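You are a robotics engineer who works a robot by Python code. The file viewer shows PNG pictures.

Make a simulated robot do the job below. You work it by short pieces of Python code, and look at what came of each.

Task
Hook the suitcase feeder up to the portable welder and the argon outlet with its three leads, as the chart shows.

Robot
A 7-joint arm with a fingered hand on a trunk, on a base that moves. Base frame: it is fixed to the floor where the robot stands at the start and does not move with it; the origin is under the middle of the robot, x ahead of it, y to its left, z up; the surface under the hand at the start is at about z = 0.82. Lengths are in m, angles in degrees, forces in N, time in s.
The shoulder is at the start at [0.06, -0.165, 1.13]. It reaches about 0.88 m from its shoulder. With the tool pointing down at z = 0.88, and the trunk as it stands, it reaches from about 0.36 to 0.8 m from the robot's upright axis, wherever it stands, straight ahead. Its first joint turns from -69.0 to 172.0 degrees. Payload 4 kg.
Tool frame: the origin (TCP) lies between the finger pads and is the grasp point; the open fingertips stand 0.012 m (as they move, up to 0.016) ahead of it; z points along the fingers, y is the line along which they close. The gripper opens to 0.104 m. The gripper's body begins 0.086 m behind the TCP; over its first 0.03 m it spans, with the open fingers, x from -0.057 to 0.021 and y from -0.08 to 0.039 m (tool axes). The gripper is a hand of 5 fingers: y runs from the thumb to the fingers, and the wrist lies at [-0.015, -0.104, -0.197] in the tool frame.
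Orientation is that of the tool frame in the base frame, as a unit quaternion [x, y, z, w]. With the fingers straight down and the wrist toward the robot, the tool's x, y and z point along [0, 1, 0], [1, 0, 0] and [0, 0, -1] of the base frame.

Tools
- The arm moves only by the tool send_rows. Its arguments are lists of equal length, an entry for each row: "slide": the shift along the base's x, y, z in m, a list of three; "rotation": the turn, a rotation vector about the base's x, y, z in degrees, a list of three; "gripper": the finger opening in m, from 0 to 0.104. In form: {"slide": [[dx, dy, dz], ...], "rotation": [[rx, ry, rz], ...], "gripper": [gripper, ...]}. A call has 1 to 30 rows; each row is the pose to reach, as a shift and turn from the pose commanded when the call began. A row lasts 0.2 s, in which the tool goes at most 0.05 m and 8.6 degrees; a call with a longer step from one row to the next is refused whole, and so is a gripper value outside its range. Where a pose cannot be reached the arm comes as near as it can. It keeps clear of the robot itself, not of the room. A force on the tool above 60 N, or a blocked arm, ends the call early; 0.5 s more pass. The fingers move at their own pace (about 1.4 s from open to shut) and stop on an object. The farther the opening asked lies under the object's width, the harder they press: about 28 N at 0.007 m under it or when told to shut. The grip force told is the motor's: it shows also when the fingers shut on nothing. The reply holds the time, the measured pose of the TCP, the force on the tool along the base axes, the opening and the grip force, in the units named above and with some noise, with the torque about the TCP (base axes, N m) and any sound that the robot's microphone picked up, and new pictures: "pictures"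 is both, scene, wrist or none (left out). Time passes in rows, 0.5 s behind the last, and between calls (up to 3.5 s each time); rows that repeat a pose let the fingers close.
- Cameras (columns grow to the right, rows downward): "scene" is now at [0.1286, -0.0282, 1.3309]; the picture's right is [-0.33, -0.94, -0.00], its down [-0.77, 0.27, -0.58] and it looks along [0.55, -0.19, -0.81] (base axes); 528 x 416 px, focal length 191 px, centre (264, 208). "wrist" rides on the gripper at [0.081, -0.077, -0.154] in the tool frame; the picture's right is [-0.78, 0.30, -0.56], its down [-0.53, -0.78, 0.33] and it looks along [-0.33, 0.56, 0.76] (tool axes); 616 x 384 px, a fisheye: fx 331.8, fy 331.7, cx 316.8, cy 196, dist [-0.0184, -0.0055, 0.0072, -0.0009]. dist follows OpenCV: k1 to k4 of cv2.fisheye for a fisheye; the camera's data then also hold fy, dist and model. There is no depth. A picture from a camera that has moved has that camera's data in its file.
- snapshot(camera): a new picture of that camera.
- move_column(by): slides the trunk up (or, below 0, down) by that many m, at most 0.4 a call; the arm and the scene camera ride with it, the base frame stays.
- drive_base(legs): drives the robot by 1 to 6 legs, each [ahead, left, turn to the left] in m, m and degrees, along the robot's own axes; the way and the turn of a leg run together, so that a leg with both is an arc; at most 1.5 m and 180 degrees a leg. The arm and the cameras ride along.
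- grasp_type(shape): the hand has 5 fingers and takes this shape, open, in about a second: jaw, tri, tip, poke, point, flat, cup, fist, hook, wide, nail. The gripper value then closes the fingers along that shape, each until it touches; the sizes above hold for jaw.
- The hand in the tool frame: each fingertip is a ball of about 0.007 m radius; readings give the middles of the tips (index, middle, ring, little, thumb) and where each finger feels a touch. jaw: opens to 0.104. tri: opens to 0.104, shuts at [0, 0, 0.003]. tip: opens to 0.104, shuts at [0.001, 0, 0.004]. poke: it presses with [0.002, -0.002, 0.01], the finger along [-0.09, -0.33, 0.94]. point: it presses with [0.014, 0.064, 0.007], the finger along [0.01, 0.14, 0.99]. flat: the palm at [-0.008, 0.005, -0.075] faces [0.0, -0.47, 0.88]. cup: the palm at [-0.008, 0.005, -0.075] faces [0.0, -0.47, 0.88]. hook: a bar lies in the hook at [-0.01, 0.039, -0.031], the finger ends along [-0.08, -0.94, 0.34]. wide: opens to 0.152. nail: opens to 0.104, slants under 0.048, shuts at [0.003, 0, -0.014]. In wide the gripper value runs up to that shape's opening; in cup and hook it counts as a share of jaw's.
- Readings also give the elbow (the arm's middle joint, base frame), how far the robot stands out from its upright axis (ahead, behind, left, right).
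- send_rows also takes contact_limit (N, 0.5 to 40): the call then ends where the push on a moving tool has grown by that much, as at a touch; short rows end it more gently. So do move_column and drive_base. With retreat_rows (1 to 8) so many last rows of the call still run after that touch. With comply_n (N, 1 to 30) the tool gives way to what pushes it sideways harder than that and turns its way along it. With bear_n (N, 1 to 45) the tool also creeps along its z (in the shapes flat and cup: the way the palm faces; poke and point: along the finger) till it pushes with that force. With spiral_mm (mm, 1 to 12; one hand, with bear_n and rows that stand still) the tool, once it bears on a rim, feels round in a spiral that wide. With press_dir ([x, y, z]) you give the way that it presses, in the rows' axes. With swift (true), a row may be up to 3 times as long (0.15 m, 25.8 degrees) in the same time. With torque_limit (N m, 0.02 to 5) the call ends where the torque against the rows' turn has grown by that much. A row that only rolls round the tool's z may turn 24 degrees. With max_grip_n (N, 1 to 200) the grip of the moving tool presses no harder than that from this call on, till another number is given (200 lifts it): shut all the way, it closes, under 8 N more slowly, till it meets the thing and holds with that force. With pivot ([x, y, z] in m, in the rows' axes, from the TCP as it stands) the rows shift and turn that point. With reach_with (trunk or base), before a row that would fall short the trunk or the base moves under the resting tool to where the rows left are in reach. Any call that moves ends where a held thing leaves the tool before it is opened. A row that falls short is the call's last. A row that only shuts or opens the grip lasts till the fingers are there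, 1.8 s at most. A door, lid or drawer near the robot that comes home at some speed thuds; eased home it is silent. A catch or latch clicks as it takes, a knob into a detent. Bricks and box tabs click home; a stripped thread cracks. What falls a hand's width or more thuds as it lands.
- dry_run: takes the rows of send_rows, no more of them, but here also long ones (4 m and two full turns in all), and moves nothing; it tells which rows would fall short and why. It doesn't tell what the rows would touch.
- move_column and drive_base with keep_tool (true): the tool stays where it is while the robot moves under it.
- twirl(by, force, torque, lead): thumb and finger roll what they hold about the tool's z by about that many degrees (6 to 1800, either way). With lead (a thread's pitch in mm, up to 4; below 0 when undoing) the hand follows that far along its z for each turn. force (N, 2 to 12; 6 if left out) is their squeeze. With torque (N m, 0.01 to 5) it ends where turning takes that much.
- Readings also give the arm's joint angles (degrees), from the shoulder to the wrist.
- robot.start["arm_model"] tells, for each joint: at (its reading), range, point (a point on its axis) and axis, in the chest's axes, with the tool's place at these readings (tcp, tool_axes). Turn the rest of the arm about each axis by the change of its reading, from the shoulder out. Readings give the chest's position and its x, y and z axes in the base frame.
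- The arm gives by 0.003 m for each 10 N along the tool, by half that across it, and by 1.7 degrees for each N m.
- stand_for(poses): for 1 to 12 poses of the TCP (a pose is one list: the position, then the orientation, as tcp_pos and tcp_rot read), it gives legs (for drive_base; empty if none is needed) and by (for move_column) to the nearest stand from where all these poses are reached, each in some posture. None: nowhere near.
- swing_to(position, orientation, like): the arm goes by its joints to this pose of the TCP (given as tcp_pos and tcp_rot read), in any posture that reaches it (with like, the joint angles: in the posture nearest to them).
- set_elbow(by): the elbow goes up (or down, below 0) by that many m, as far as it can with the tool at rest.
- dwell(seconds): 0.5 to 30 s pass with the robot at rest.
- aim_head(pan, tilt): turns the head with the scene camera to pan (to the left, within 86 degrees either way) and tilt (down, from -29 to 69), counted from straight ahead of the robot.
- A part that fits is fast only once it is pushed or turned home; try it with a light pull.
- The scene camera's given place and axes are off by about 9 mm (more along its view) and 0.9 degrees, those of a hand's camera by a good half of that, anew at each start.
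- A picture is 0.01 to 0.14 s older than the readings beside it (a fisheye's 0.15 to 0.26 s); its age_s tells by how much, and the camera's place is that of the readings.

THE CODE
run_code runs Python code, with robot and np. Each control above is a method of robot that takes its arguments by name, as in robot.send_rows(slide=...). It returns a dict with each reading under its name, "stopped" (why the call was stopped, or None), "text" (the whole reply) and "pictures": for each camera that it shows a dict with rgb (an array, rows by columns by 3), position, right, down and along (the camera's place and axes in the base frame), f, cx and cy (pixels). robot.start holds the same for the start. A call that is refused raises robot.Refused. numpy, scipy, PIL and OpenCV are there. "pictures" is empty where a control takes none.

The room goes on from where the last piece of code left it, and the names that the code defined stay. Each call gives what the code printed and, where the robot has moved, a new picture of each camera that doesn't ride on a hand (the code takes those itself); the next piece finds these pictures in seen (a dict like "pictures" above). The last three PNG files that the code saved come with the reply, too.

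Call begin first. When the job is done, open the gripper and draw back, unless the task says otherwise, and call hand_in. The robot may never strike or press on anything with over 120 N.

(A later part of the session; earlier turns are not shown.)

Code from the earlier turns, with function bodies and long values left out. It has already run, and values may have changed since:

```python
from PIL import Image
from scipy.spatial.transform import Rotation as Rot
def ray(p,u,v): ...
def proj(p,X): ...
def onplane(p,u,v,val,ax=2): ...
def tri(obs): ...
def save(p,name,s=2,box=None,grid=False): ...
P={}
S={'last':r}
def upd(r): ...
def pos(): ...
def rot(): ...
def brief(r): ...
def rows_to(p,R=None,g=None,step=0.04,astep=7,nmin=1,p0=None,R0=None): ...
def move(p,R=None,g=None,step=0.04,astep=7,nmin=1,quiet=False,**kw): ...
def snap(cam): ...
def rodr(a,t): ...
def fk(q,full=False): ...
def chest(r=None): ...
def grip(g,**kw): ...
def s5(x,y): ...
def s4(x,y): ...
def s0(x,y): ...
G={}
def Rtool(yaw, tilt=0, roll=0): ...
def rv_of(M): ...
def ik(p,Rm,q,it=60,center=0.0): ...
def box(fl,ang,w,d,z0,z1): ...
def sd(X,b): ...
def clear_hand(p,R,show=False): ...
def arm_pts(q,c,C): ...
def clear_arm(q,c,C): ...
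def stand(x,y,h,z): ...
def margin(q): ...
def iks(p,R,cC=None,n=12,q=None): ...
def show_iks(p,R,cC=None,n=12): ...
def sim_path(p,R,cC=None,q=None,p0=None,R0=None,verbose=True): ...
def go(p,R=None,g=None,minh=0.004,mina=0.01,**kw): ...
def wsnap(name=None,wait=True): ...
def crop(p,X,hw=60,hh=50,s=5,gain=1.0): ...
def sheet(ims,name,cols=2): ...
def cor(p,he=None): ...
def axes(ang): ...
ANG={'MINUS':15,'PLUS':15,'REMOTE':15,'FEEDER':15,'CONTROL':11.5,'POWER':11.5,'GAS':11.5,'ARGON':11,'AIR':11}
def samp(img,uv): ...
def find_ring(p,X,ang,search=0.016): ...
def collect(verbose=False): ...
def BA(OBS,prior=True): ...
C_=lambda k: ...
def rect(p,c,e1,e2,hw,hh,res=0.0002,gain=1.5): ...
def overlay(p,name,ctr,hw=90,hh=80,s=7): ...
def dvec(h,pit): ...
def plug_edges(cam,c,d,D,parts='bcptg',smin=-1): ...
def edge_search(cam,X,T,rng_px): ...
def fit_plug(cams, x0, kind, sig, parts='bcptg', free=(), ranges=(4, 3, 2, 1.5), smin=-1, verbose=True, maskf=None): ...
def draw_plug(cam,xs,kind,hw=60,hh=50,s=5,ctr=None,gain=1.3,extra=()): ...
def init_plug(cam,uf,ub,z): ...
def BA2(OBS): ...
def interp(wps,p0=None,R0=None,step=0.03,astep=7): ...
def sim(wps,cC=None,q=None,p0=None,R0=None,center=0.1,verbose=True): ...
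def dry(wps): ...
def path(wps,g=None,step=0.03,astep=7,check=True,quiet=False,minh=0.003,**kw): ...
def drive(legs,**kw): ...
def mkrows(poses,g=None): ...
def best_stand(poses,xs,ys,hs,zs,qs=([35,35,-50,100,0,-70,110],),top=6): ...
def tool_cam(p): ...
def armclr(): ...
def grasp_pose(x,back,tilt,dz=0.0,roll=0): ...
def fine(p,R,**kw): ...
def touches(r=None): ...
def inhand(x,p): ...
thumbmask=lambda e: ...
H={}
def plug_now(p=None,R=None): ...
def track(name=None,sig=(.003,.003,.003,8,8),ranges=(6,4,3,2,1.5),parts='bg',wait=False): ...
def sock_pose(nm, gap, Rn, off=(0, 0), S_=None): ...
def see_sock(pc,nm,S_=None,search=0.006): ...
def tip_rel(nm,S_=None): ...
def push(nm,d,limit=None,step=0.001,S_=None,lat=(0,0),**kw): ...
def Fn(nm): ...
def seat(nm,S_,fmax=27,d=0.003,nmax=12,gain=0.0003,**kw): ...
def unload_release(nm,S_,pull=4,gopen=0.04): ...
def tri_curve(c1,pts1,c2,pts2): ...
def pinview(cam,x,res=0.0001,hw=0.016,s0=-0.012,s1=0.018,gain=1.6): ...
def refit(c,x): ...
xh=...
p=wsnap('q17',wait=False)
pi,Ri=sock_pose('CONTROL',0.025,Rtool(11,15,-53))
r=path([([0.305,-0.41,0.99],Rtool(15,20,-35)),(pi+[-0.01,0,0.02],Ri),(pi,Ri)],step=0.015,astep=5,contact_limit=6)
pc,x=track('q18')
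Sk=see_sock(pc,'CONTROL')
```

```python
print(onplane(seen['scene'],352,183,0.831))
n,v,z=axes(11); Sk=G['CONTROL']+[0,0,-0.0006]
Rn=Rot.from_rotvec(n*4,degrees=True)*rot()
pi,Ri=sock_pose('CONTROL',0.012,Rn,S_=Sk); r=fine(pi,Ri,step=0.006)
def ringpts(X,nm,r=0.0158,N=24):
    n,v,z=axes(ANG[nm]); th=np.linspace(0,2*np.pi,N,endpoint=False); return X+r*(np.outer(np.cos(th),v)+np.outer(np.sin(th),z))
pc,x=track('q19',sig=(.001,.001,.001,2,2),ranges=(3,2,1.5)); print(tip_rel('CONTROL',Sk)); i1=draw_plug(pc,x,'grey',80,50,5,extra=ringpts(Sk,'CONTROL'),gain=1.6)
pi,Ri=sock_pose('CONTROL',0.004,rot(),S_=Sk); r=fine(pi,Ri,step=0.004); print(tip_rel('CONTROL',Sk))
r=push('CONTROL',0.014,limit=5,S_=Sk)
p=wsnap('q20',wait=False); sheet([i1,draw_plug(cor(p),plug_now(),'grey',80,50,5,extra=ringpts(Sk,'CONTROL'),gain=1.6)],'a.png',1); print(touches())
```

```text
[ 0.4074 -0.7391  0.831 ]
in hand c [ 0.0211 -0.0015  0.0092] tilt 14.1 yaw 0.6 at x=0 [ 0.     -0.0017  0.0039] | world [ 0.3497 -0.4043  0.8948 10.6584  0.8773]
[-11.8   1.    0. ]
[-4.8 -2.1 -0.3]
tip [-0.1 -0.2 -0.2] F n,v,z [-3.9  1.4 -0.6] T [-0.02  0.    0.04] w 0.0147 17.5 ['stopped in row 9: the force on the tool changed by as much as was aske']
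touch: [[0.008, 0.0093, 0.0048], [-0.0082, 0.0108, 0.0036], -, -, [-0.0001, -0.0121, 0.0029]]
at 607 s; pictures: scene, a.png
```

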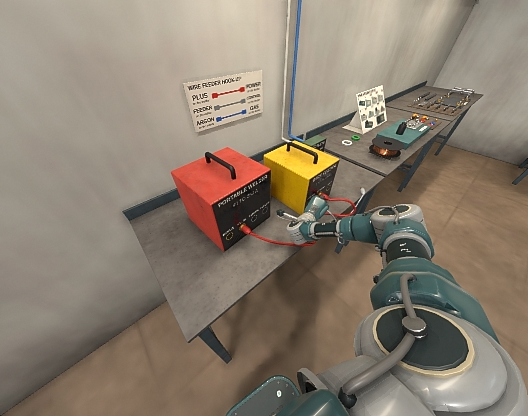

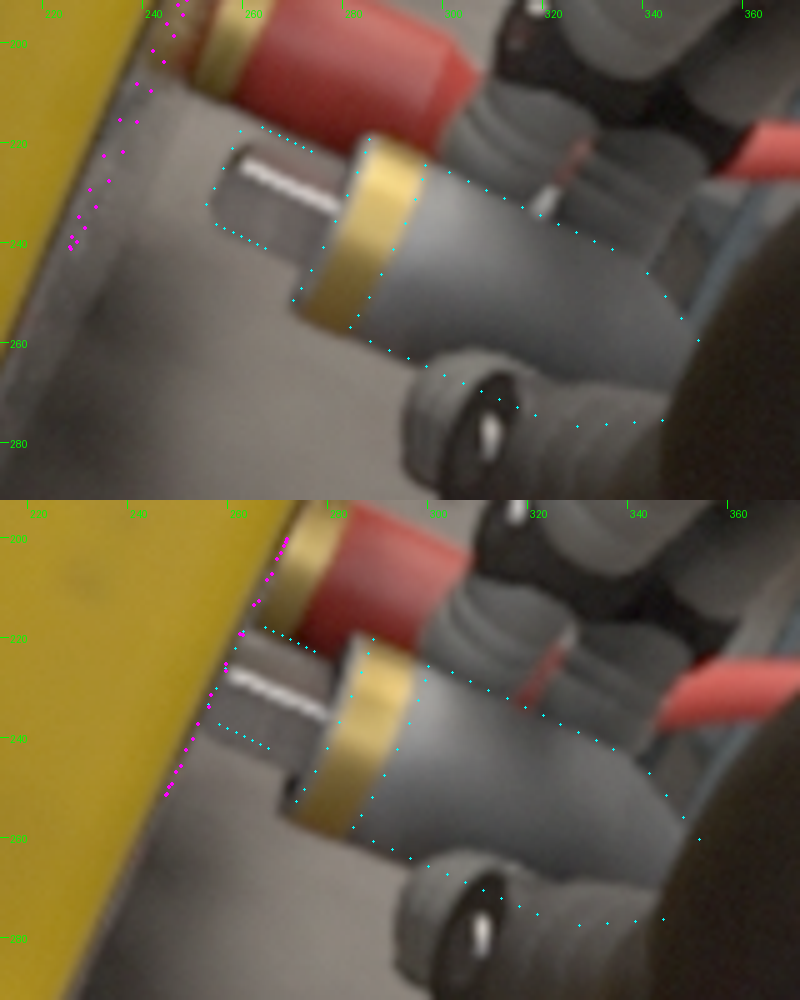

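```python
for i in range(2): r=push('CONTROL',0.002,S_=Sk)
r=upd(robot.dwell(seconds=1)); brief(r)
p=wsnap('q21',wait=False); Image.fromarray(draw_plug(cor(p),plug_now(),'grey',80,50,6,extra=ringpts(Sk,'CONTROL'),gain=1.6)).save('a.png')
```

```text
tip [ 1.2 -0.3 -0.1] F n,v,z [-3.9  1.9  0.1] T [0.   0.   0.02] w 0.0154 18.0 []
tip [ 3.   0.7 -1. ] F n,v,z [-5.2  1.2  0.7] T [ 0.   -0.03  0.05] w 0.0153 17.5 []
stopped: None | tcp_pos: [0.3418, -0.4044, 0.8978] | tcp_rot: [0.894, 0.141, 0.149, 0.399] | wrist_force: [-5.7, 0.4, 0.9] | wrist_torque: [-0.01, -0.03, 0.03] | width: 0.0153 | grasp_force: 18.0 | joint angles: [50.5, 58.6, -91.9, 76.3, -12.2, -87.6, 137.9]
   > mean force: [-5.17, -0.05, 0.8]
   > touch: [[0.0085, 0.0093, 0.0048], [-0.0102, 0.0104, 0.0036], -, -, [0.0002, -0.0118, 0.003]]
at 610 s; pictures: scene, a.png
```

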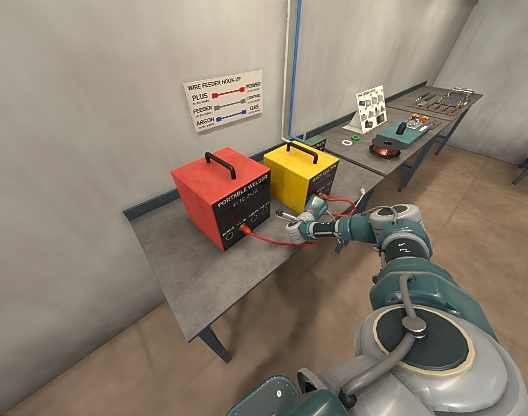

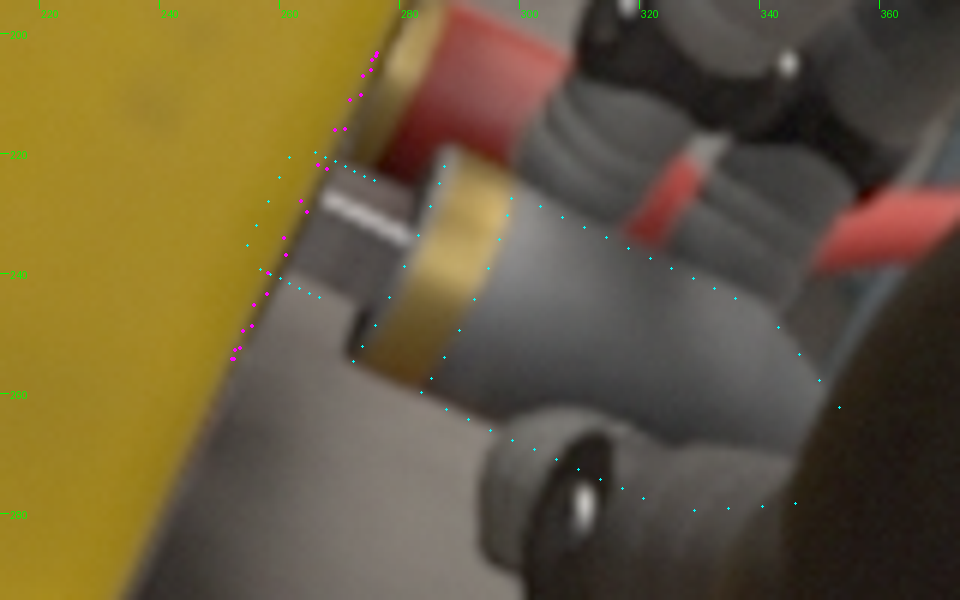

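```python
r=seat('CONTROL',Sk,fmax=24,d=0.0025,max_grip_n=22)
p=wsnap('q22',wait=False); Image.fromarray(draw_plug(cor(p),plug_now(),'grey',80,50,6,extra=ringpts(Sk,'CONTROL'),gain=1.6)).save('a.png'); print(touches())
```

```text
tip [6.4 0.7 0.3] F n,v,z [-5.8 -0.7  1.4] T [ 0.02 -0.05  0.  ] w 0.0152 21.6 []
tip [5.6 1.3 0.1] F n,v,z [-7.1  0.6 -0.2] T [-0.02 -0.01  0.  ] w 0.015 22.5 []
tip [ 7.8  0.3 -0.9] F n,v,z [-8.3  1.9  0.2] T [-0.02  0.01  0.02] w 0.0151 21.5 []
tip [ 6.7 -1.3  0.3] F n,v,z [-11.4   1.4   1.8] T [-0.01 -0.04  0.  ] w 0.0151 21.8 []
tip [ 9.3 -1.1  0.2] F n,v,z [-14.8   3.1   2.3] T [ 0.03 -0.02  0.03] w 0.015 22.2 []
tip [9.7 0.4 1.1] F n,v,z [-16.1   0.8   1.3] T [-0.02 -0.02 -0.01] w 0.015 21.9 []
tip [14.3  0.2  0.5] F n,v,z [-16.2   1.6   0.2] T [ 0.02 -0.01 -0.05] w 0.0153 22.2 ['heard: snap']
touch: [[0.0072, 0.0094, 0.0046], [-0.01, 0.0101, 0.0033], -, -, [-0.0011, -0.0126, 0.0034]]
at 616 s; pictures: scene, a.png
```

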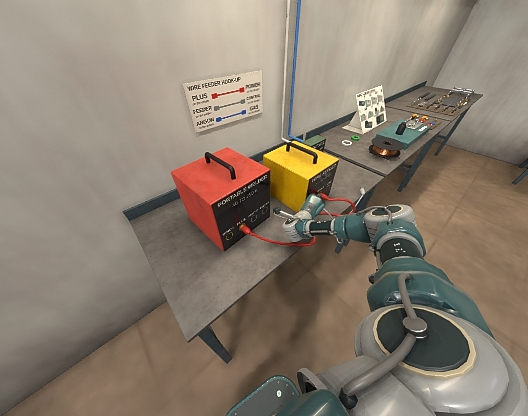

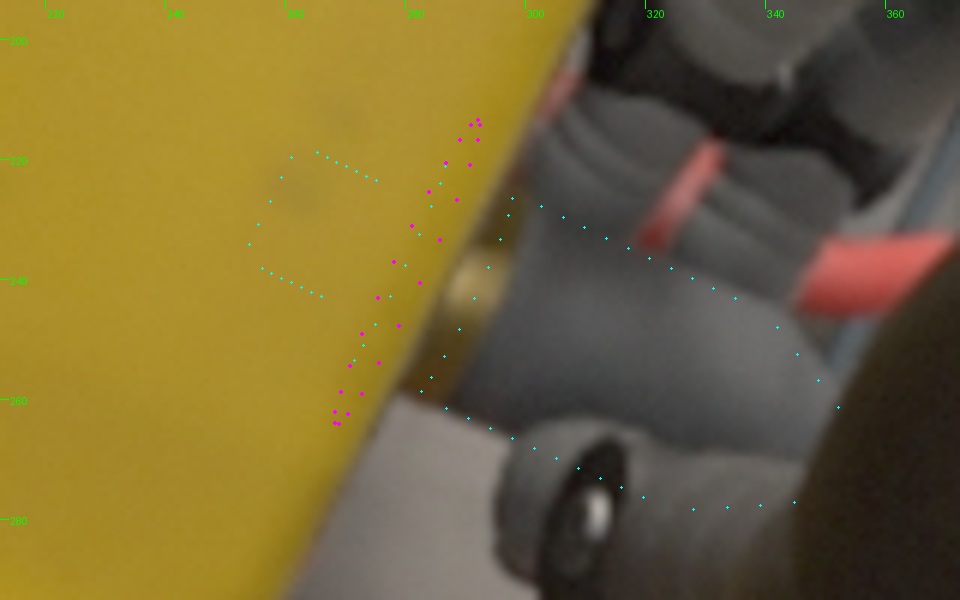

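```python
i1=unload_release('CONTROL',Sk,pull=3,gopen=0.036)
r=move(pos()-0.045*rot().apply([0,0,1])-0.008*n,rot(),step=0.006,contact_limit=4)
r=path([(pos()+[-0.02,0,0.08],Rtool(25,25,-25)),([0.28,-0.42,1.0],Rtool(50,30,0))],quiet=True,contact_limit=5)
p=wsnap('q23'); save(p,'a.png',2)
r=upd(robot.aim_head(pan=-30,tilt=40)); save(r['pictures']['scene'],'b.png',4,box=(160,100,460,330))
```

```text
tip [14.   0.5  0.5] F n,v,z [-13.7   3.7   0. ] T [-0.02  0.04  0.04] w 0.0144 21.9 []
tip [12.7  0.9 -0.3] F n,v,z [-6.3  2.2 -0.2] T [0.01 0.03 0.02] w 0.0143 22.1 []
tip [11.1  2.3  0.7] F n,v,z [-2.1  1.6 -1.6] T [-0.03  0.03  0.07] w 0.0144 22.3 []
tip [10.7  2.6  0.6] F n,v,z [ 2.4 -1.1 -1.5] T [-0.06  0.    0.06] w 0.0143 22.4 []
tip [10.2  2.9 -0. ] F n,v,z [ 5.8 -1.6 -1.7] T [-0.07  0.    0.09] w 0.014 22.0 []
tip [10.3  2.7 -0. ] F n,v,z [ 4.2 -0.9 -1. ] T [-0.02  0.04  0.03] w 0.0139 21.8 []
stopped: None | tcp_pos: [0.3247, -0.3726, 0.9278] | tcp_rot: [0.894, 0.143, 0.148, 0.399] | wrist_force: [-0.4, 0.5, 0.1] | wrist_torque: [0.02, 0.04, 0.0] | width: 0.0339 | grasp_force: 0.2 | joint angles: [50.3, 62.5, -89.6, 88.5, -12.6, -95.3, 133.9]
   > joints allow a turn about the tool's z of: [290.0, -100.0]
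sim hand (0.028, 'feeder', 0) arm (0.13, 'table') err 0.0 margin 26 [ 32.  96. -58.  82. 118. -21.  20.]
at 632 s; pictures: scene, a.png, b.png
```

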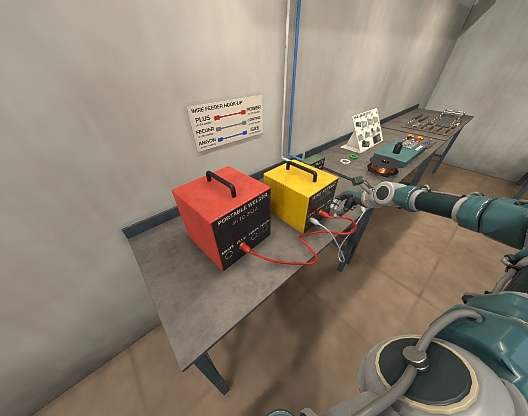

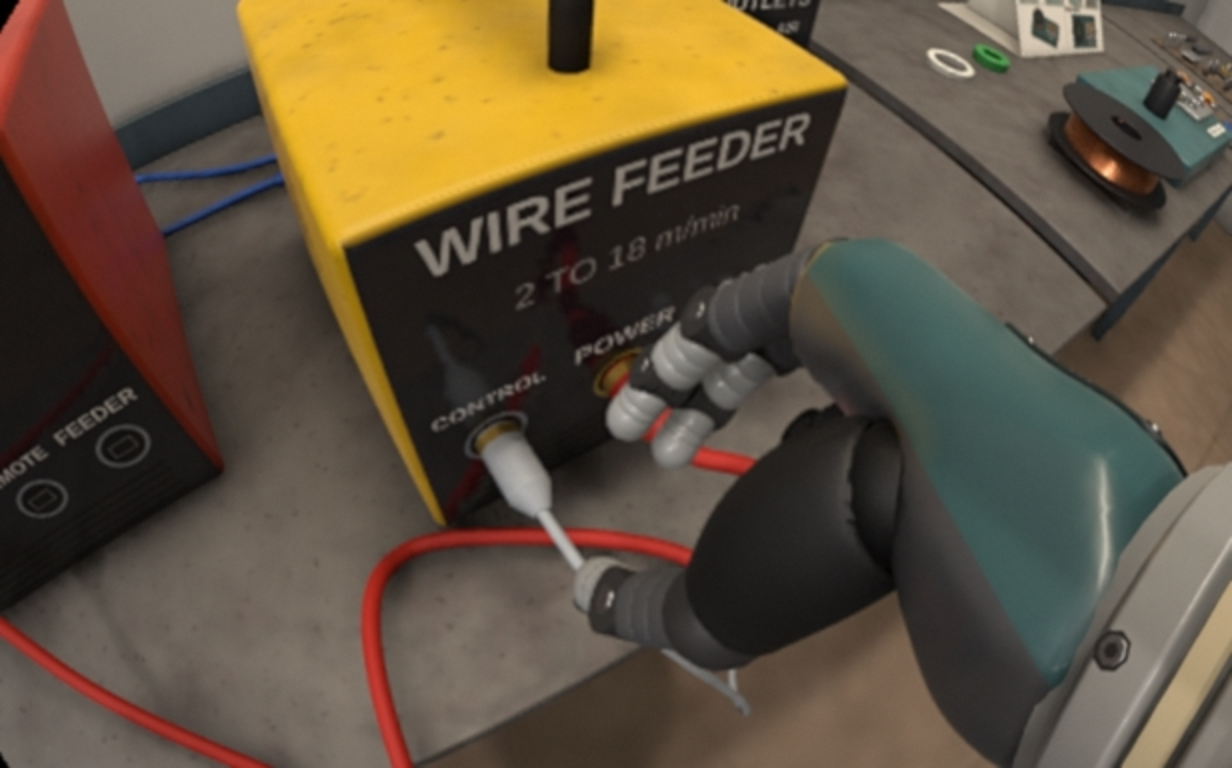

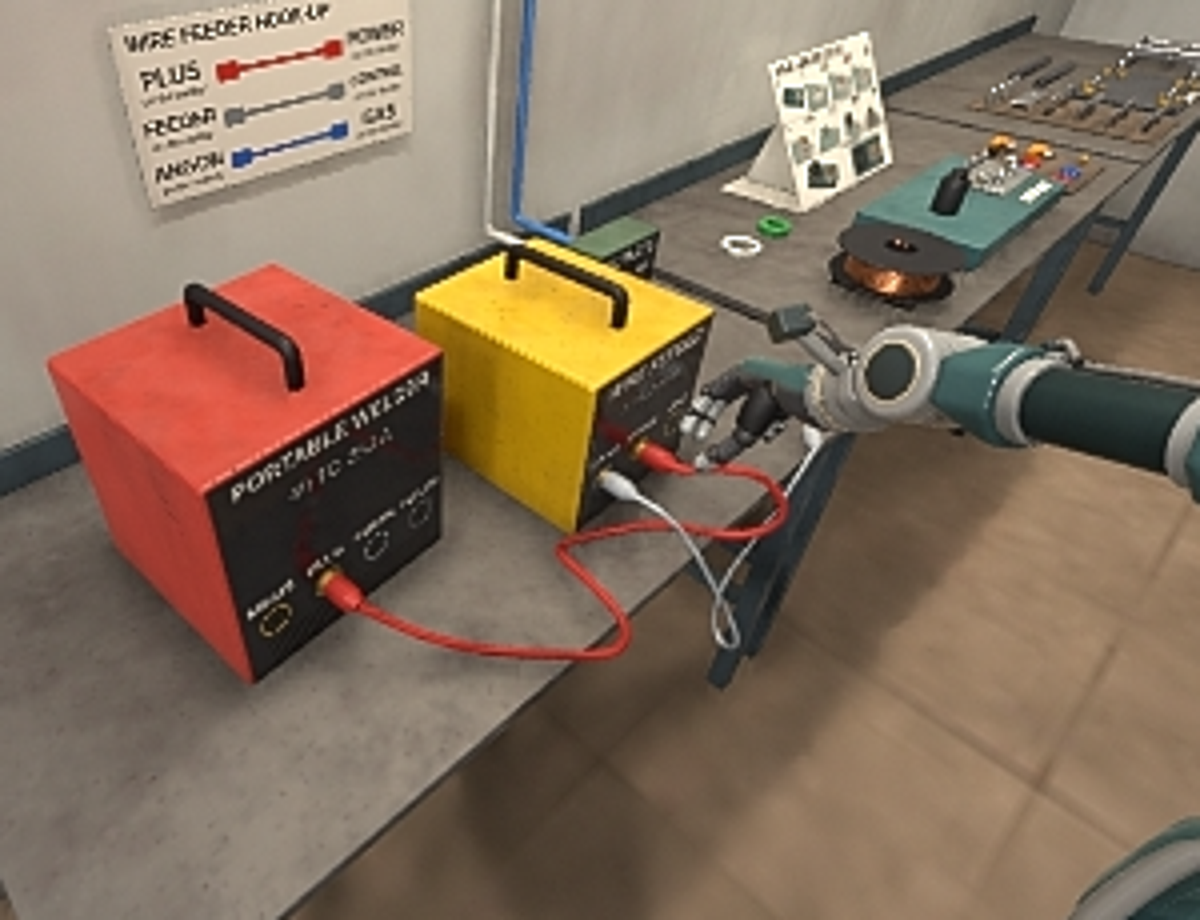

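```python
print(S['last']['joint angles'])
r=upd(robot.move_column(by=0.05))
r=drive([[0,-0.3,0]]); brief(r)
r=drive([[-0.02,-0.25,8]],keep_tool=True); brief(r)
p=wsnap('q24'); save(p,'a.png',2,grid=40)
r=upd(robot.aim_head(pan=-10,tilt=50)); P['s12']=r['pictures']['scene']; save(r['pictures']['scene'],'b.png',4,box=(130,100,430,330))
```

```text
[45.8, 96.4, -69.2, 82.7, 115.0, -22.5, 21.6]
drive clearance (0.075, 'feeder') (0.255, 'feeder')
None [-0.2056, -0.1257, -1.3] [0.2704, -0.72, 1.0529] [-0.2027, -0.1351, 1.317]
stopped: None | tcp_pos: [0.2704, -0.72, 1.0529] | tcp_rot: [0.876, 0.408, 0.235, -0.109] | wrist_force: [-0.3, -0.6, -0.1] | wrist_torque: [0.04, -0.01, -0.03] | width: 0.0339 | grasp_force: 0.1 | joint angles: [45.5, 96.6, -69.0, 83.0, 114.7, -22.4, 22.0]
None [-0.2109, -0.3808, 6.9] [0.2727, -0.7215, 1.0522] [-0.2083, -0.3882, 1.3175]
stopped: None | tcp_pos: [0.2727, -0.7215, 1.0522] | tcp_rot: [0.874, 0.411, 0.234, -0.111] | wrist_force: [0.0, -0.3, -0.1] | wrist_torque: [-0.02, -0.02, 0.0] | width: 0.0339 | grasp_force: 0.0 | joint angles: [51.4, 103.0, -77.6, 126.4, 31.1, -36.9, 116.9]
at 644 s; pictures: scene, a.png, b.png
```

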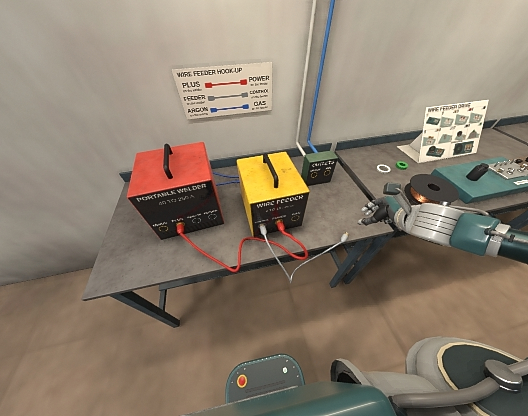

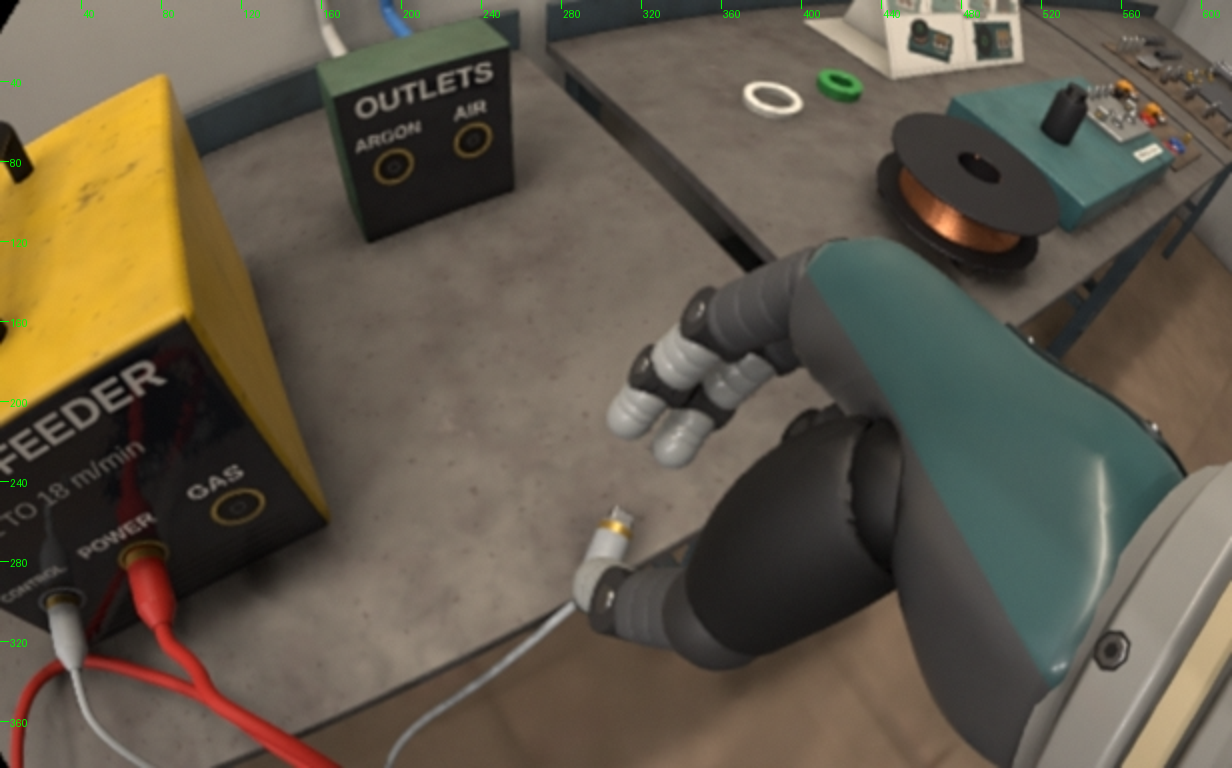

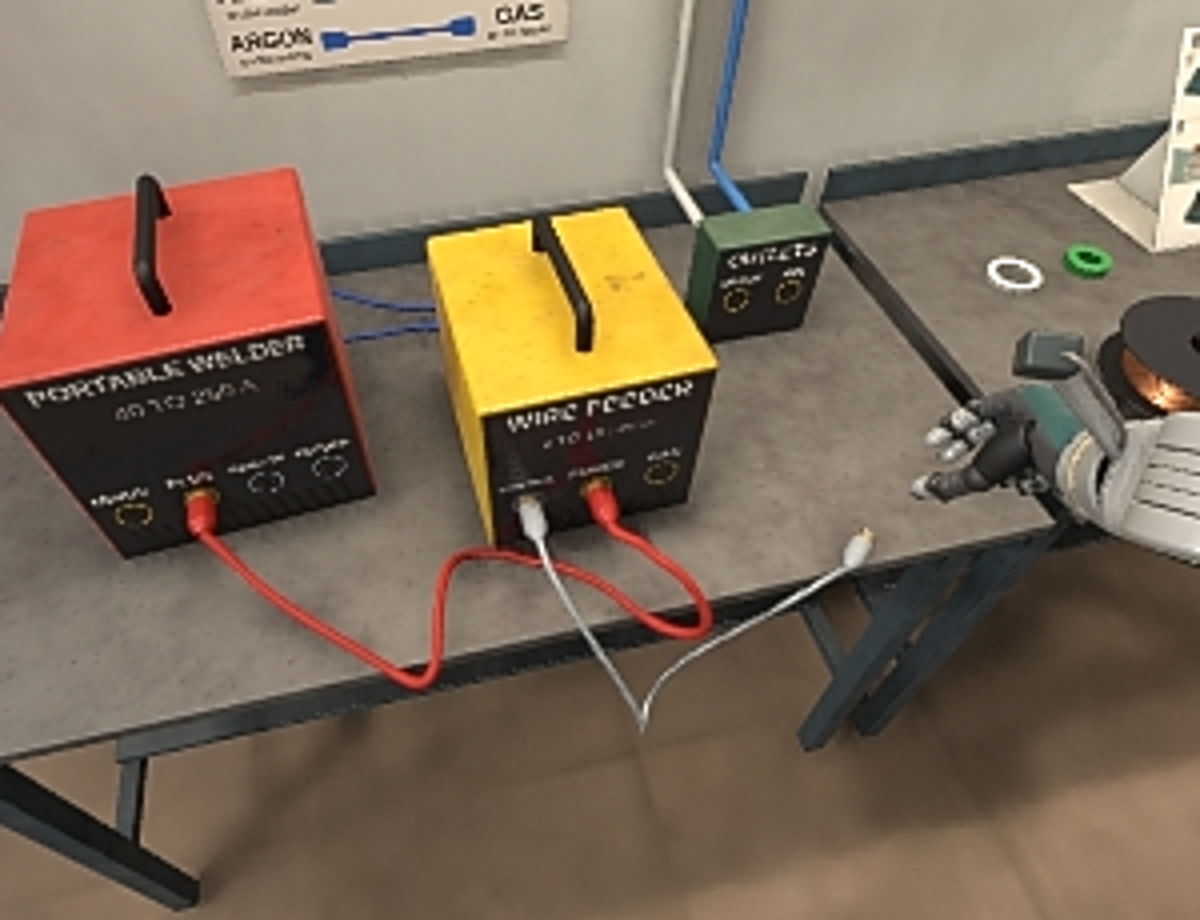

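```python
ga=init_plug(C_('q24'),(309,261),(296,288),0.831); print(ga)
r=upd(robot.move_column(by=0.08,keep_tool=True))
r=path([([0.335,-0.80,0.90],Rtool(50,15))],quiet=True); wsnap('q25')
r=path([([0.32,-0.78,0.885],Rtool(5,20))],quiet=True); wsnap('q26'); brief(r)
sheet([draw_plug(C_(k),ga,'grey',90,80,3) for k in ['q25','q26']],'a.png')
```

```text
[  0.3468  -0.7606   0.831  -45.3914   0.    ]
sim hand (0.159, 'feeder', 21) arm (0.23, 'feeder') err 0.0 margin 29 [ 34.  72. -75.  83.  20. -31. 110.]
sim hand (0.117, 'feeder', 21) arm (0.152, 'feeder') err 0.0 margin 31 [ 20.  58. -53.  86.  14. -71. 141.]
stopped: None | tcp_pos: [0.3176, -0.7811, 0.8843] | tcp_rot: [0.984, 0.042, 0.172, -0.007] | wrist_force: [0.1, 0.3, 0.1] | wrist_torque: [-0.03, 0.02, 0.01] | width: 0.0339 | grasp_force: 0.0 | joint angles: [42.4, 62.8, -85.7, 86.7, 22.0, -67.4, 154.1]
   > joints allow a turn about the tool's z of: [150.0, -100.0]
at 650 s; pictures: scene, a.png
```

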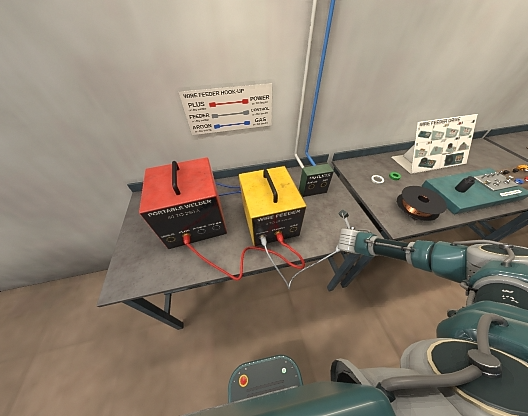

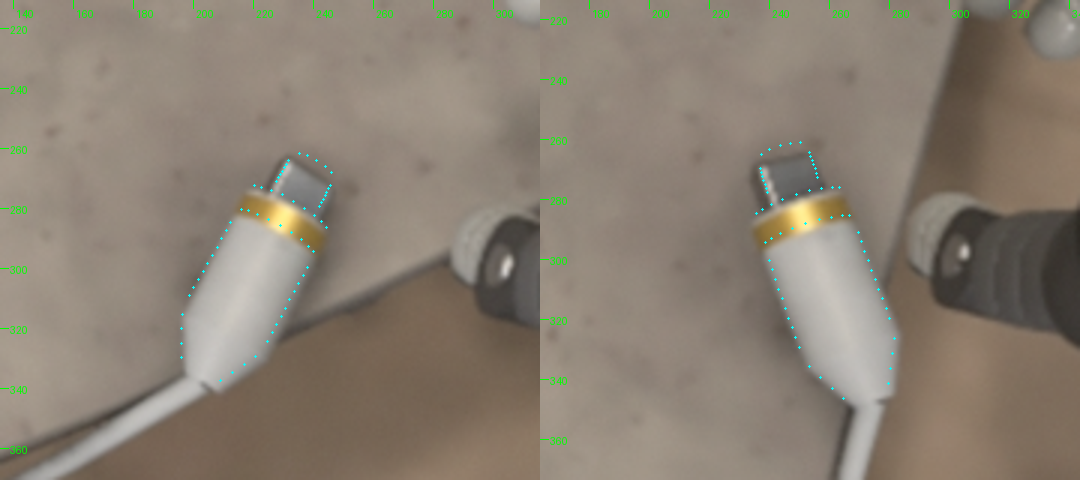

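```python
cams=[C_('q25'),C_('q26')]
ga,_=fit_plug(cams,np.r_[ga[:2]+[-0.001,0.001],0.831,-46,0],'grey',[.003,.003,.0007,5,2],parts='bcg',ranges=(4,3,2,1.5))
sheet([pinview(c,refit(c,ga)) for c in cams],'a.png')
tp,Rg=grasp_pose(np.r_[ga[:2],0.831,ga[3],0],0.022,30,0.0); print(tp,clear_hand(tp,Rg))
o=best_stand([(tp,Rg)],[-0.25,-0.15,-0.05],[-0.45,-0.35,-0.25,-0.15],[-25,-8,7],[1.3,1.41],top=6)
```

```text
grey [  0.3467  -0.7595   0.8299 -42.42     0.882 ] sd [0.0002 0.0002 0.0005 0.3845 0.9725] {} rms 0.81
[ 0.3291 -0.7434  0.8342] {'table': (0.002, 2), 'feeder': (0.037, 20), 'hF': (0.116, 20)}
(31, 0.036, (-0.15, -0.15, -8, 1.3)) [ 29.  36. -24.  59.  -4. -84. 141.]
(28, 0.036, (-0.05, -0.15, -25, 1.3)) [ 27.  29. -31.  72.  -9. -87. 137.]
(27, 0.036, (-0.15, -0.15, -25, 1.3)) [ 45.  15. -35.  42. -13. -78. 138.]
(26, 0.036, (-0.05, -0.15, -25, 1.41)) [ 30.  20. -34.  45. -15. -68. 146.]
(25, 0.036, (-0.25, -0.25, 7, 1.3)) [ 29.  35. -19.  54.  -5. -90. 147.]
(25, 0.036, (-0.05, -0.15, -8, 1.3)) [  9.  47. -19.  82.   2. -88. 147.]
at 650 s; pictures: a.png
```

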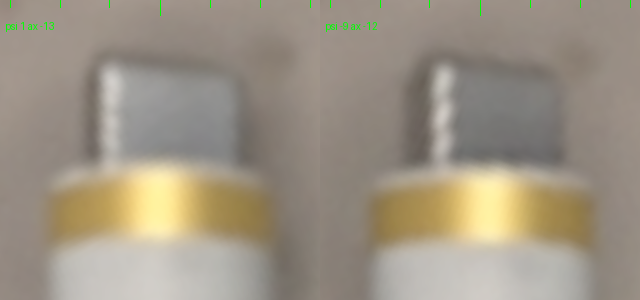

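```python
r=path([([0.32,-0.77,0.92],Rtool(0,25))],quiet=True)
r=drive([[0.10,0.19,-10],[0,0,-12]],keep_tool=True); r=upd(robot.move_column(by=-0.07,keep_tool=True)); r=grip(0.034); brief(r)
W=[(tp+[0,0,0.045],Rg),(tp,Rg)]; sim(W); print(dry(W))
r=path(W[:1],astep=5); p=wsnap('q27'); ga,_=fit_plug([cor(p)],np.r_[ga[:2],0.831,ga[3],0],'grey',[.004,.004,.0005,5,.7],parts='bg',ranges=(4,3,2,1.5),maskf=thumbmask)
Image.fromarray(draw_plug(cor(p),ga,'grey',100,80,5)).save('a.png'); Image.fromarray(pinview(cor(p),ga)).resize((640,600)).save('b.png')
```

```text
sim hand (0.121, 'feeder', 21) arm (0.154, 'feeder') err 0.0 margin 17 [ 32.  64. -68.  93.  17. -76. 155.]
None [-0.1167, -0.193, -14.8] [0.3191, -0.771, 0.9172] [-0.1152, -0.1981, 1.3983]
stopped: None | tcp_pos: [0.3195, -0.7709, 0.9172] | tcp_rot: [0.977, -0.001, 0.214, 0.001] | wrist_force: [0.0, 0.8, -0.4] | wrist_torque: [0.01, 0.0, 0.0] | width: 0.0333 | grasp_force: 0.0 | joint angles: [53.5, 67.3, -83.3, 89.6, 25.0, -58.6, 134.6]
   > mean force: [0.25, 0.02, 0.04]
   > joints allow a turn about the tool's z of: [110.0, -60.0]
sim hand (0.037, 'feeder', 20) arm (0.036, 'feeder') err 0.0 margin 21 [ 26.  29. -29.  65.  -9. -87. 144.]
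every row is in reach
sim hand (0.037, 'feeder', 20) arm (0.036, 'feeder') err 0.0 margin 21 [ 31.  37. -40.  74.   2. -94. 148.]
stopped: None | tcp_pos: [0.33, -0.7438, 0.8809] | tcp_rot: [0.901, -0.349, 0.241, 0.095] | wrist_force: [0.0, -0.3, 0.8] | wrist_torque: [0.02, -0.03, 0.02] | width: 0.0333 | grasp_force: 0.1 | joint angles: [51.4, 47.1, -78.3, 75.0, 27.0, -90.0, 166.3]
   > joints allow a turn about the tool's z of: [140.0, -140.0]
grey [  0.3474  -0.7559   0.831  -43.8536  -0.1305] sd [0.0016 0.0013 0.0005 2.8582 0.6897] {} rms 0.34
at 663 s; pictures: scene, a.png, b.png
```

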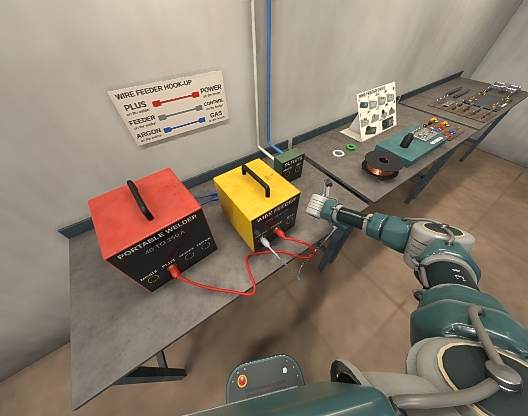

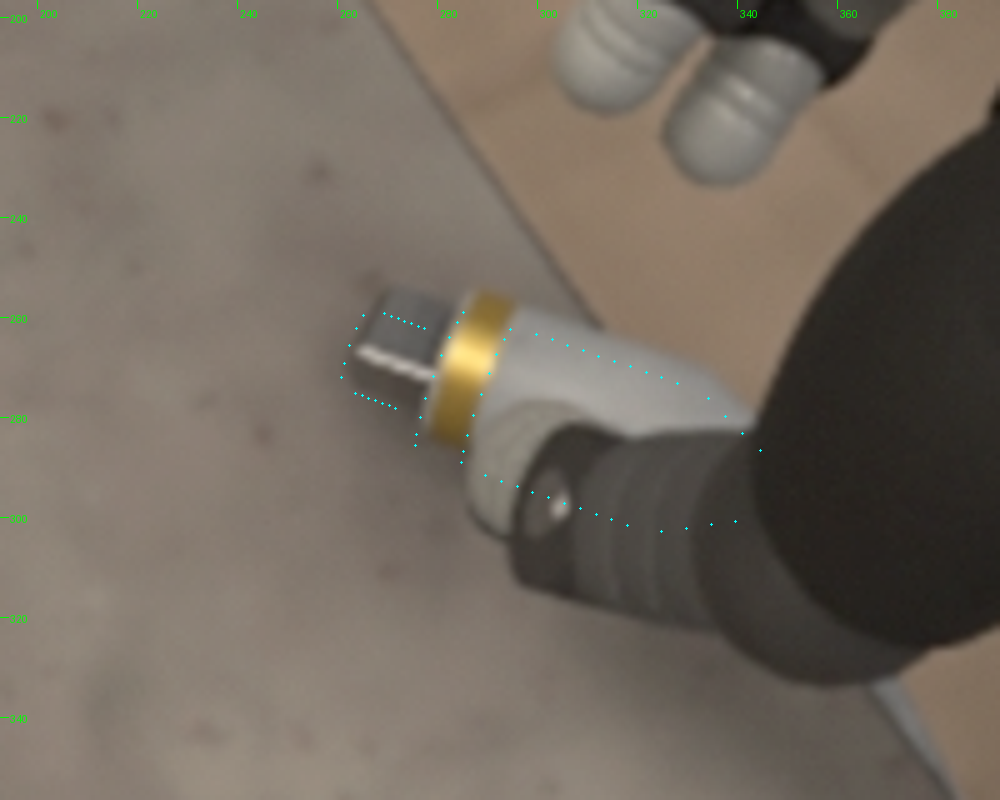

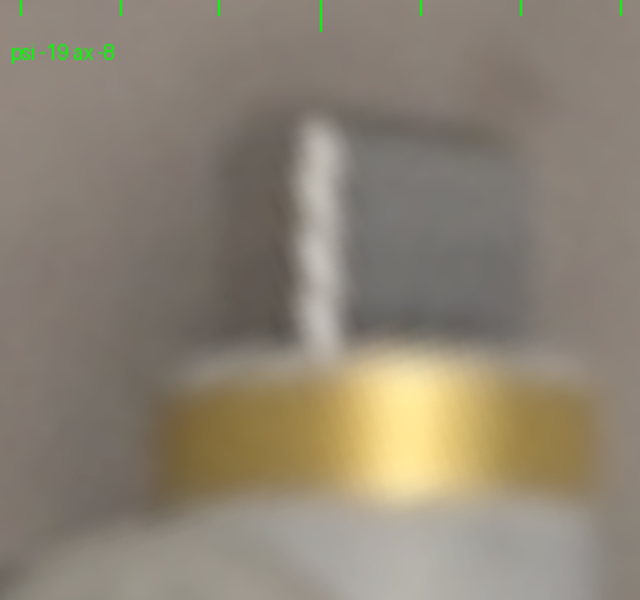

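```python
m2=lambda e: 1.0*~((e[:,0]>284)&(e[:,1]>274))
ga,_=fit_plug([C_('q27')],[0.3467,-0.7595,0.831,-42.4,0],'grey',[.003,.003,.0005,3,.7],parts='bg',ranges=(4,3,2,1.5),maskf=m2)
i0=draw_plug(C_('q27'),ga,'grey',70,50,5)
tp,Rg=grasp_pose(ga,0.022,30,-0.0005)
r=fine(tp+[0,0,0.02],Rg,contact_limit=5); r=fine(tp+[0,0,0.006],Rg,step=0.004,contact_limit=4); r=move(tp,Rg,step=0.002,contact_limit=3)
p=wsnap('q28',wait=False); i1=draw_plug(cor(p),ga,'grey',70,50,5)
r=grip(0.003,max_grip_n=18); brief(r)
p=wsnap('q29',wait=False); xh,_=fit_plug([cor(p)],np.r_[ga[:2],0.831,ga[3],0],'grey',[.004,.004,.001,10,3],parts='bg',ranges=(4,3,2,1.5),maskf=thumbmask)
H['c'],H['d']=inhand(xh,p); print(H); H0=dict(H)
sheet([i0,i1,draw_plug(cor(p),xh,'grey',70,50,5)],'a.png'); Image.fromarray(pinview(cor(p),xh)).resize((640,600)).save('b.png')
```

```text
grey [  0.3453  -0.7582   0.831  -42.6756   0.0372] sd [0.0003 0.0004 0.0005 0.9609 0.6838] {} rms 0.33
stopped: None | tcp_pos: [0.3295, -0.741, 0.8344] | tcp_rot: [0.898, -0.354, 0.243, 0.094] | wrist_force: [0.3, 0.0, -0.1] | wrist_torque: [0.0, -0.01, -0.02] | width: 0.0333 | grasp_force: 0.1 | joint angles: [48.0, 42.4, -78.2, 66.8, 24.6, -85.0, 168.0]
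   > joints allow a turn about the tool's z of: [130.0, -170.0]
stopped: None | tcp_pos: [0.3275, -0.7412, 0.8334] | tcp_rot: [0.899, -0.353, 0.242, 0.096] | wrist_force: [-4.1, -1.1, 3.2] | wrist_torque: [-0.06, 0.1, 0.0] | width: 0.0149 | grasp_force: 10.5 | joint angles: [48.0, 42.2, -78.2, 66.6, 24.7, -85.4, 167.9]
   > mean force: [-1.5, -0.4, 1.0]
   > touch: [[0.0082, 0.0091, 0.0048], [-0.0086, 0.0121, 0.0076], -, -, [0.0005, -0.0103, 0.0025]]
   > joints allow a turn about the tool's z of: [130.0, -170.0]
grey [  0.3469  -0.7567   0.8307 -37.7672   1.0911] sd [0.0004 0.0006 0.001  1.1064 1.7071] {} rms 0.61
{'c': array([ 0.02  , -0.0019,  0.0148]), 'd': array([ 0.8705, -0.0895,  0.4839]), 'kind': 'grey'}
at 669 s; pictures: scene, a.png, b.png
```

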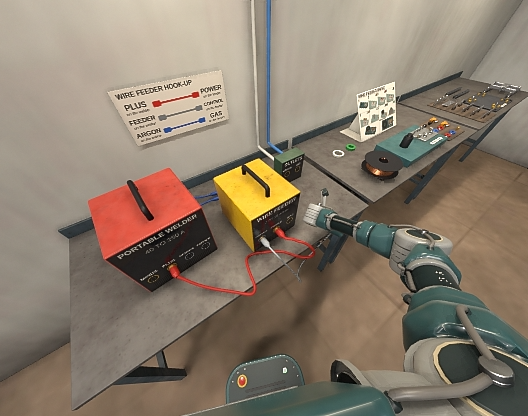

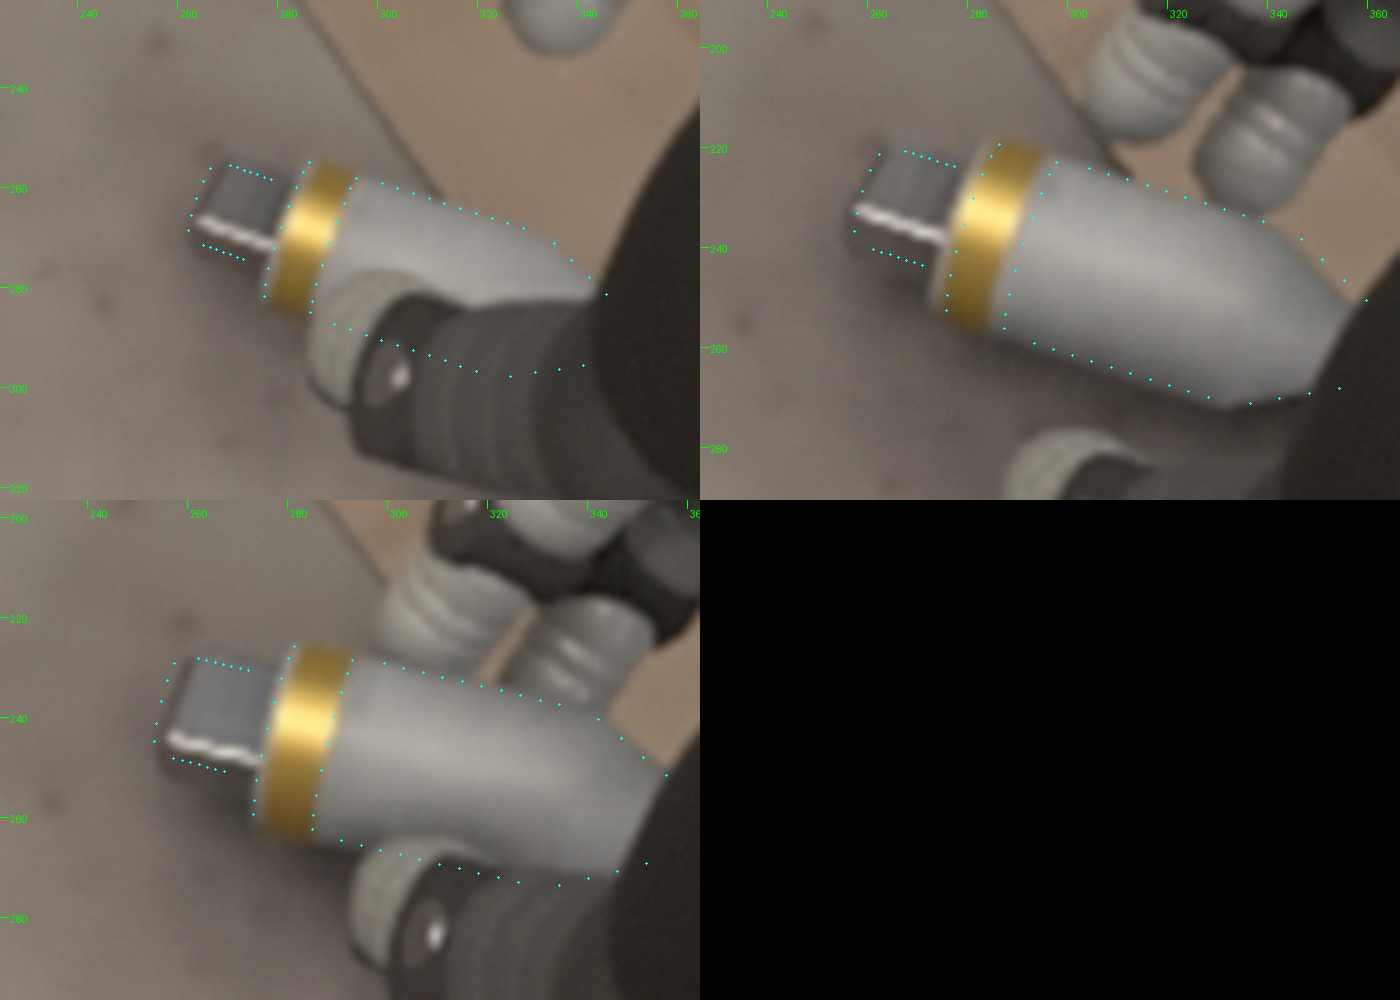

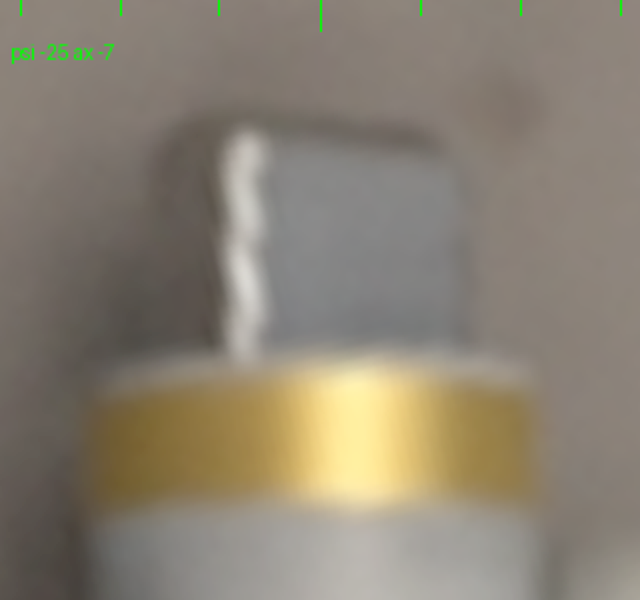

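```python
r=move(pos()+[-0.002,-0.001,0.012],rot(),step=0.003); r=move(pos()+[0,0,0.04],rot(),step=0.01)
pc,x=track('q30'); Image.fromarray(draw_plug(pc,x,'grey',70,50,6)).save('a.png'); Image.fromarray(pinview(pc,x)).resize((640,600)).save('b.png')
```

```text
stopped: None | tcp_pos: [0.3281, -0.7391, 0.8468] | tcp_rot: [0.899, -0.353, 0.241, 0.095] | wrist_force: [0.1, -0.4, -0.5] | wrist_torque: [0.01, -0.03, 0.02] | width: 0.0126 | grasp_force: 17.5 | joint angles: [48.4, 43.7, -77.6, 69.6, 24.9, -87.0, 167.6]
   > touch: [[0.0083, 0.0104, 0.0049], [-0.0092, 0.0108, 0.0029], -, -, [0.0013, -0.0112, 0.0028]]
   > joints allow a turn about the tool's z of: [140.0, -150.0]
stopped: None | tcp_pos: [0.3275, -0.7399, 0.8858] | tcp_rot: [0.899, -0.353, 0.241, 0.095] | wrist_force: [0.1, -0.1, 0.3] | wrist_torque: [-0.01, 0.0, 0.01] | width: 0.0129 | grasp_force: 17.5 | joint angles: [51.1, 47.2, -77.3, 76.2, 26.8, -91.4, 166.6]
   > touch: [[0.0083, 0.0087, 0.0044], [-0.0089, 0.0104, 0.0027], -, -, [-0.0002, -0.0126, 0.0029]]
   > joints allow a turn about the tool's z of: [150.0, -150.0]
in hand c [ 0.0157 -0.0027  0.0164] tilt 40.8 yaw -2.0 at x=0 [ 0.     -0.002   0.0029] | world [  0.3453  -0.7527   0.8795 -40.9059 -10.7495]
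at 672 s; pictures: scene, a.png, b.png
```

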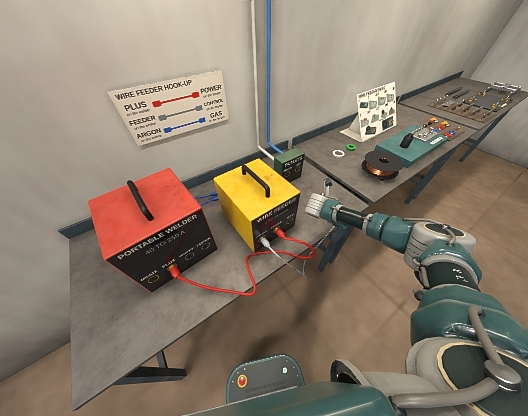

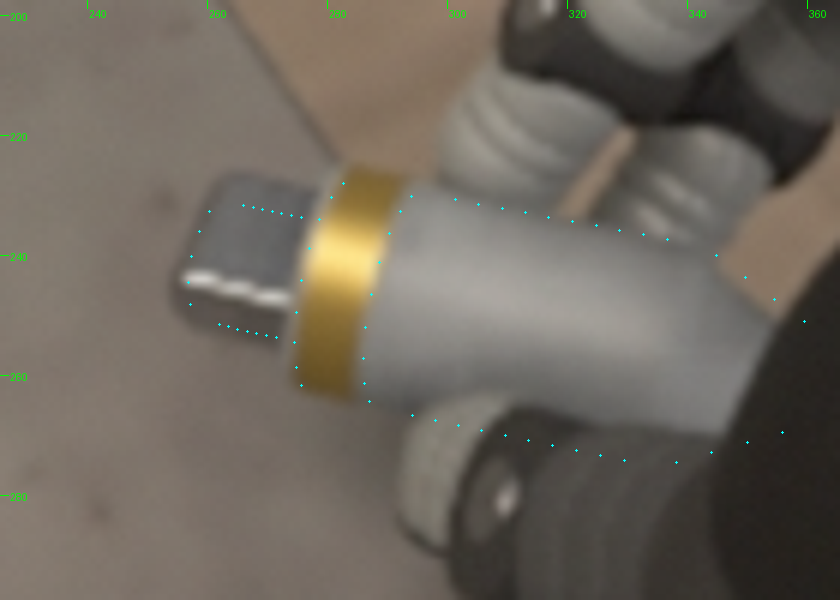

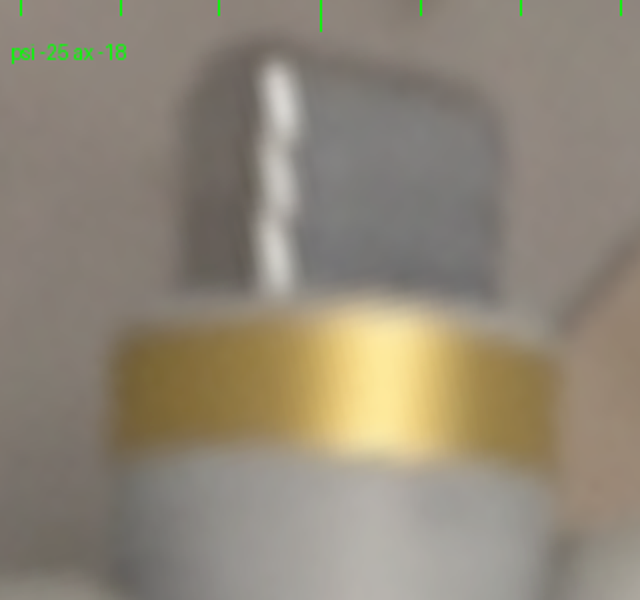

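```python
H.update(H0)
r=path([([0.30,-0.72,1.03],Rtool(0,35))],step=0.02,quiet=True,contact_limit=5)
r=drive([[-0.13,0,0]])
r=drive([[-0.02,0.12,15]],keep_tool=True); brief(r)
r=path([([0.20,-0.5,1.05],Rtool(14,35)),([0.25,-0.28,1.04],Rtool(14,35))],step=0.02,contact_limit=5)
p=wsnap('q31',wait=False); save(p,'a.png',1.5)
r=upd(robot.aim_head(pan=-20,tilt=55)); save(r['pictures']['scene'],'b.png',4,box=(130,100,430,330))
```

```text
sim hand (0.061, 'feeder', 20) arm (0.061, 'feeder') err 0.0 margin 11 [ 22.  75. -39. 114.  21. -70. 133.]
drive clearance (0.152, 'feeder') (0.232, 'feeder')
None [-0.2385, -0.1618, -14.4] [0.1782, -0.688, 1.0301] [-0.2394, -0.1651, 1.3271]
None [-0.2443, -0.0361, 0.5] [0.1764, -0.6878, 1.0302] [-0.2433, -0.0434, 1.3267]
stopped: None | tcp_pos: [0.1764, -0.6878, 1.0302] | tcp_rot: [0.955, 0.0, 0.297, -0.005] | wrist_force: [-0.1, 0.6, -0.9] | wrist_torque: [0.0, -0.02, 0.03] | width: 0.0117 | grasp_force: 18.2 | joint angles: [45.9, 101.6, -79.5, 97.5, 30.5, -38.6, 143.8]
   > touch: [[0.0074, 0.0089, 0.005], [-0.0069, 0.0092, 0.0028], -, -, [0.0, -0.011, 0.003]]
sim hand (0.106, 'feeder', 0) arm (0.274, 'feeder') err 0.0 margin 13 [  42.   60.  -63.  130.   13. -101.  146.]
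stopped: None | tcp_pos: [0.2497, -0.2786, 1.041] | tcp_rot: [0.947, 0.114, 0.299, -0.036] | wrist_force: [0.4, 0.6, -0.4] | wrist_torque: [-0.01, -0.04, -0.02] | width: 0.0123 | grasp_force: 17.3 | joint angles: [52.0, 61.9, -74.8, 130.5, 17.0, -100.0, 152.4]
   > touch: [[0.0073, 0.009, 0.0052], [-0.0069, 0.0099, 0.0029], -, -, [0.0, -0.0115, 0.0033]]
   > joints allow a turn about the tool's z of: [40.0, -110.0]
at 702 s; pictures: scene, a.png, b.png
```

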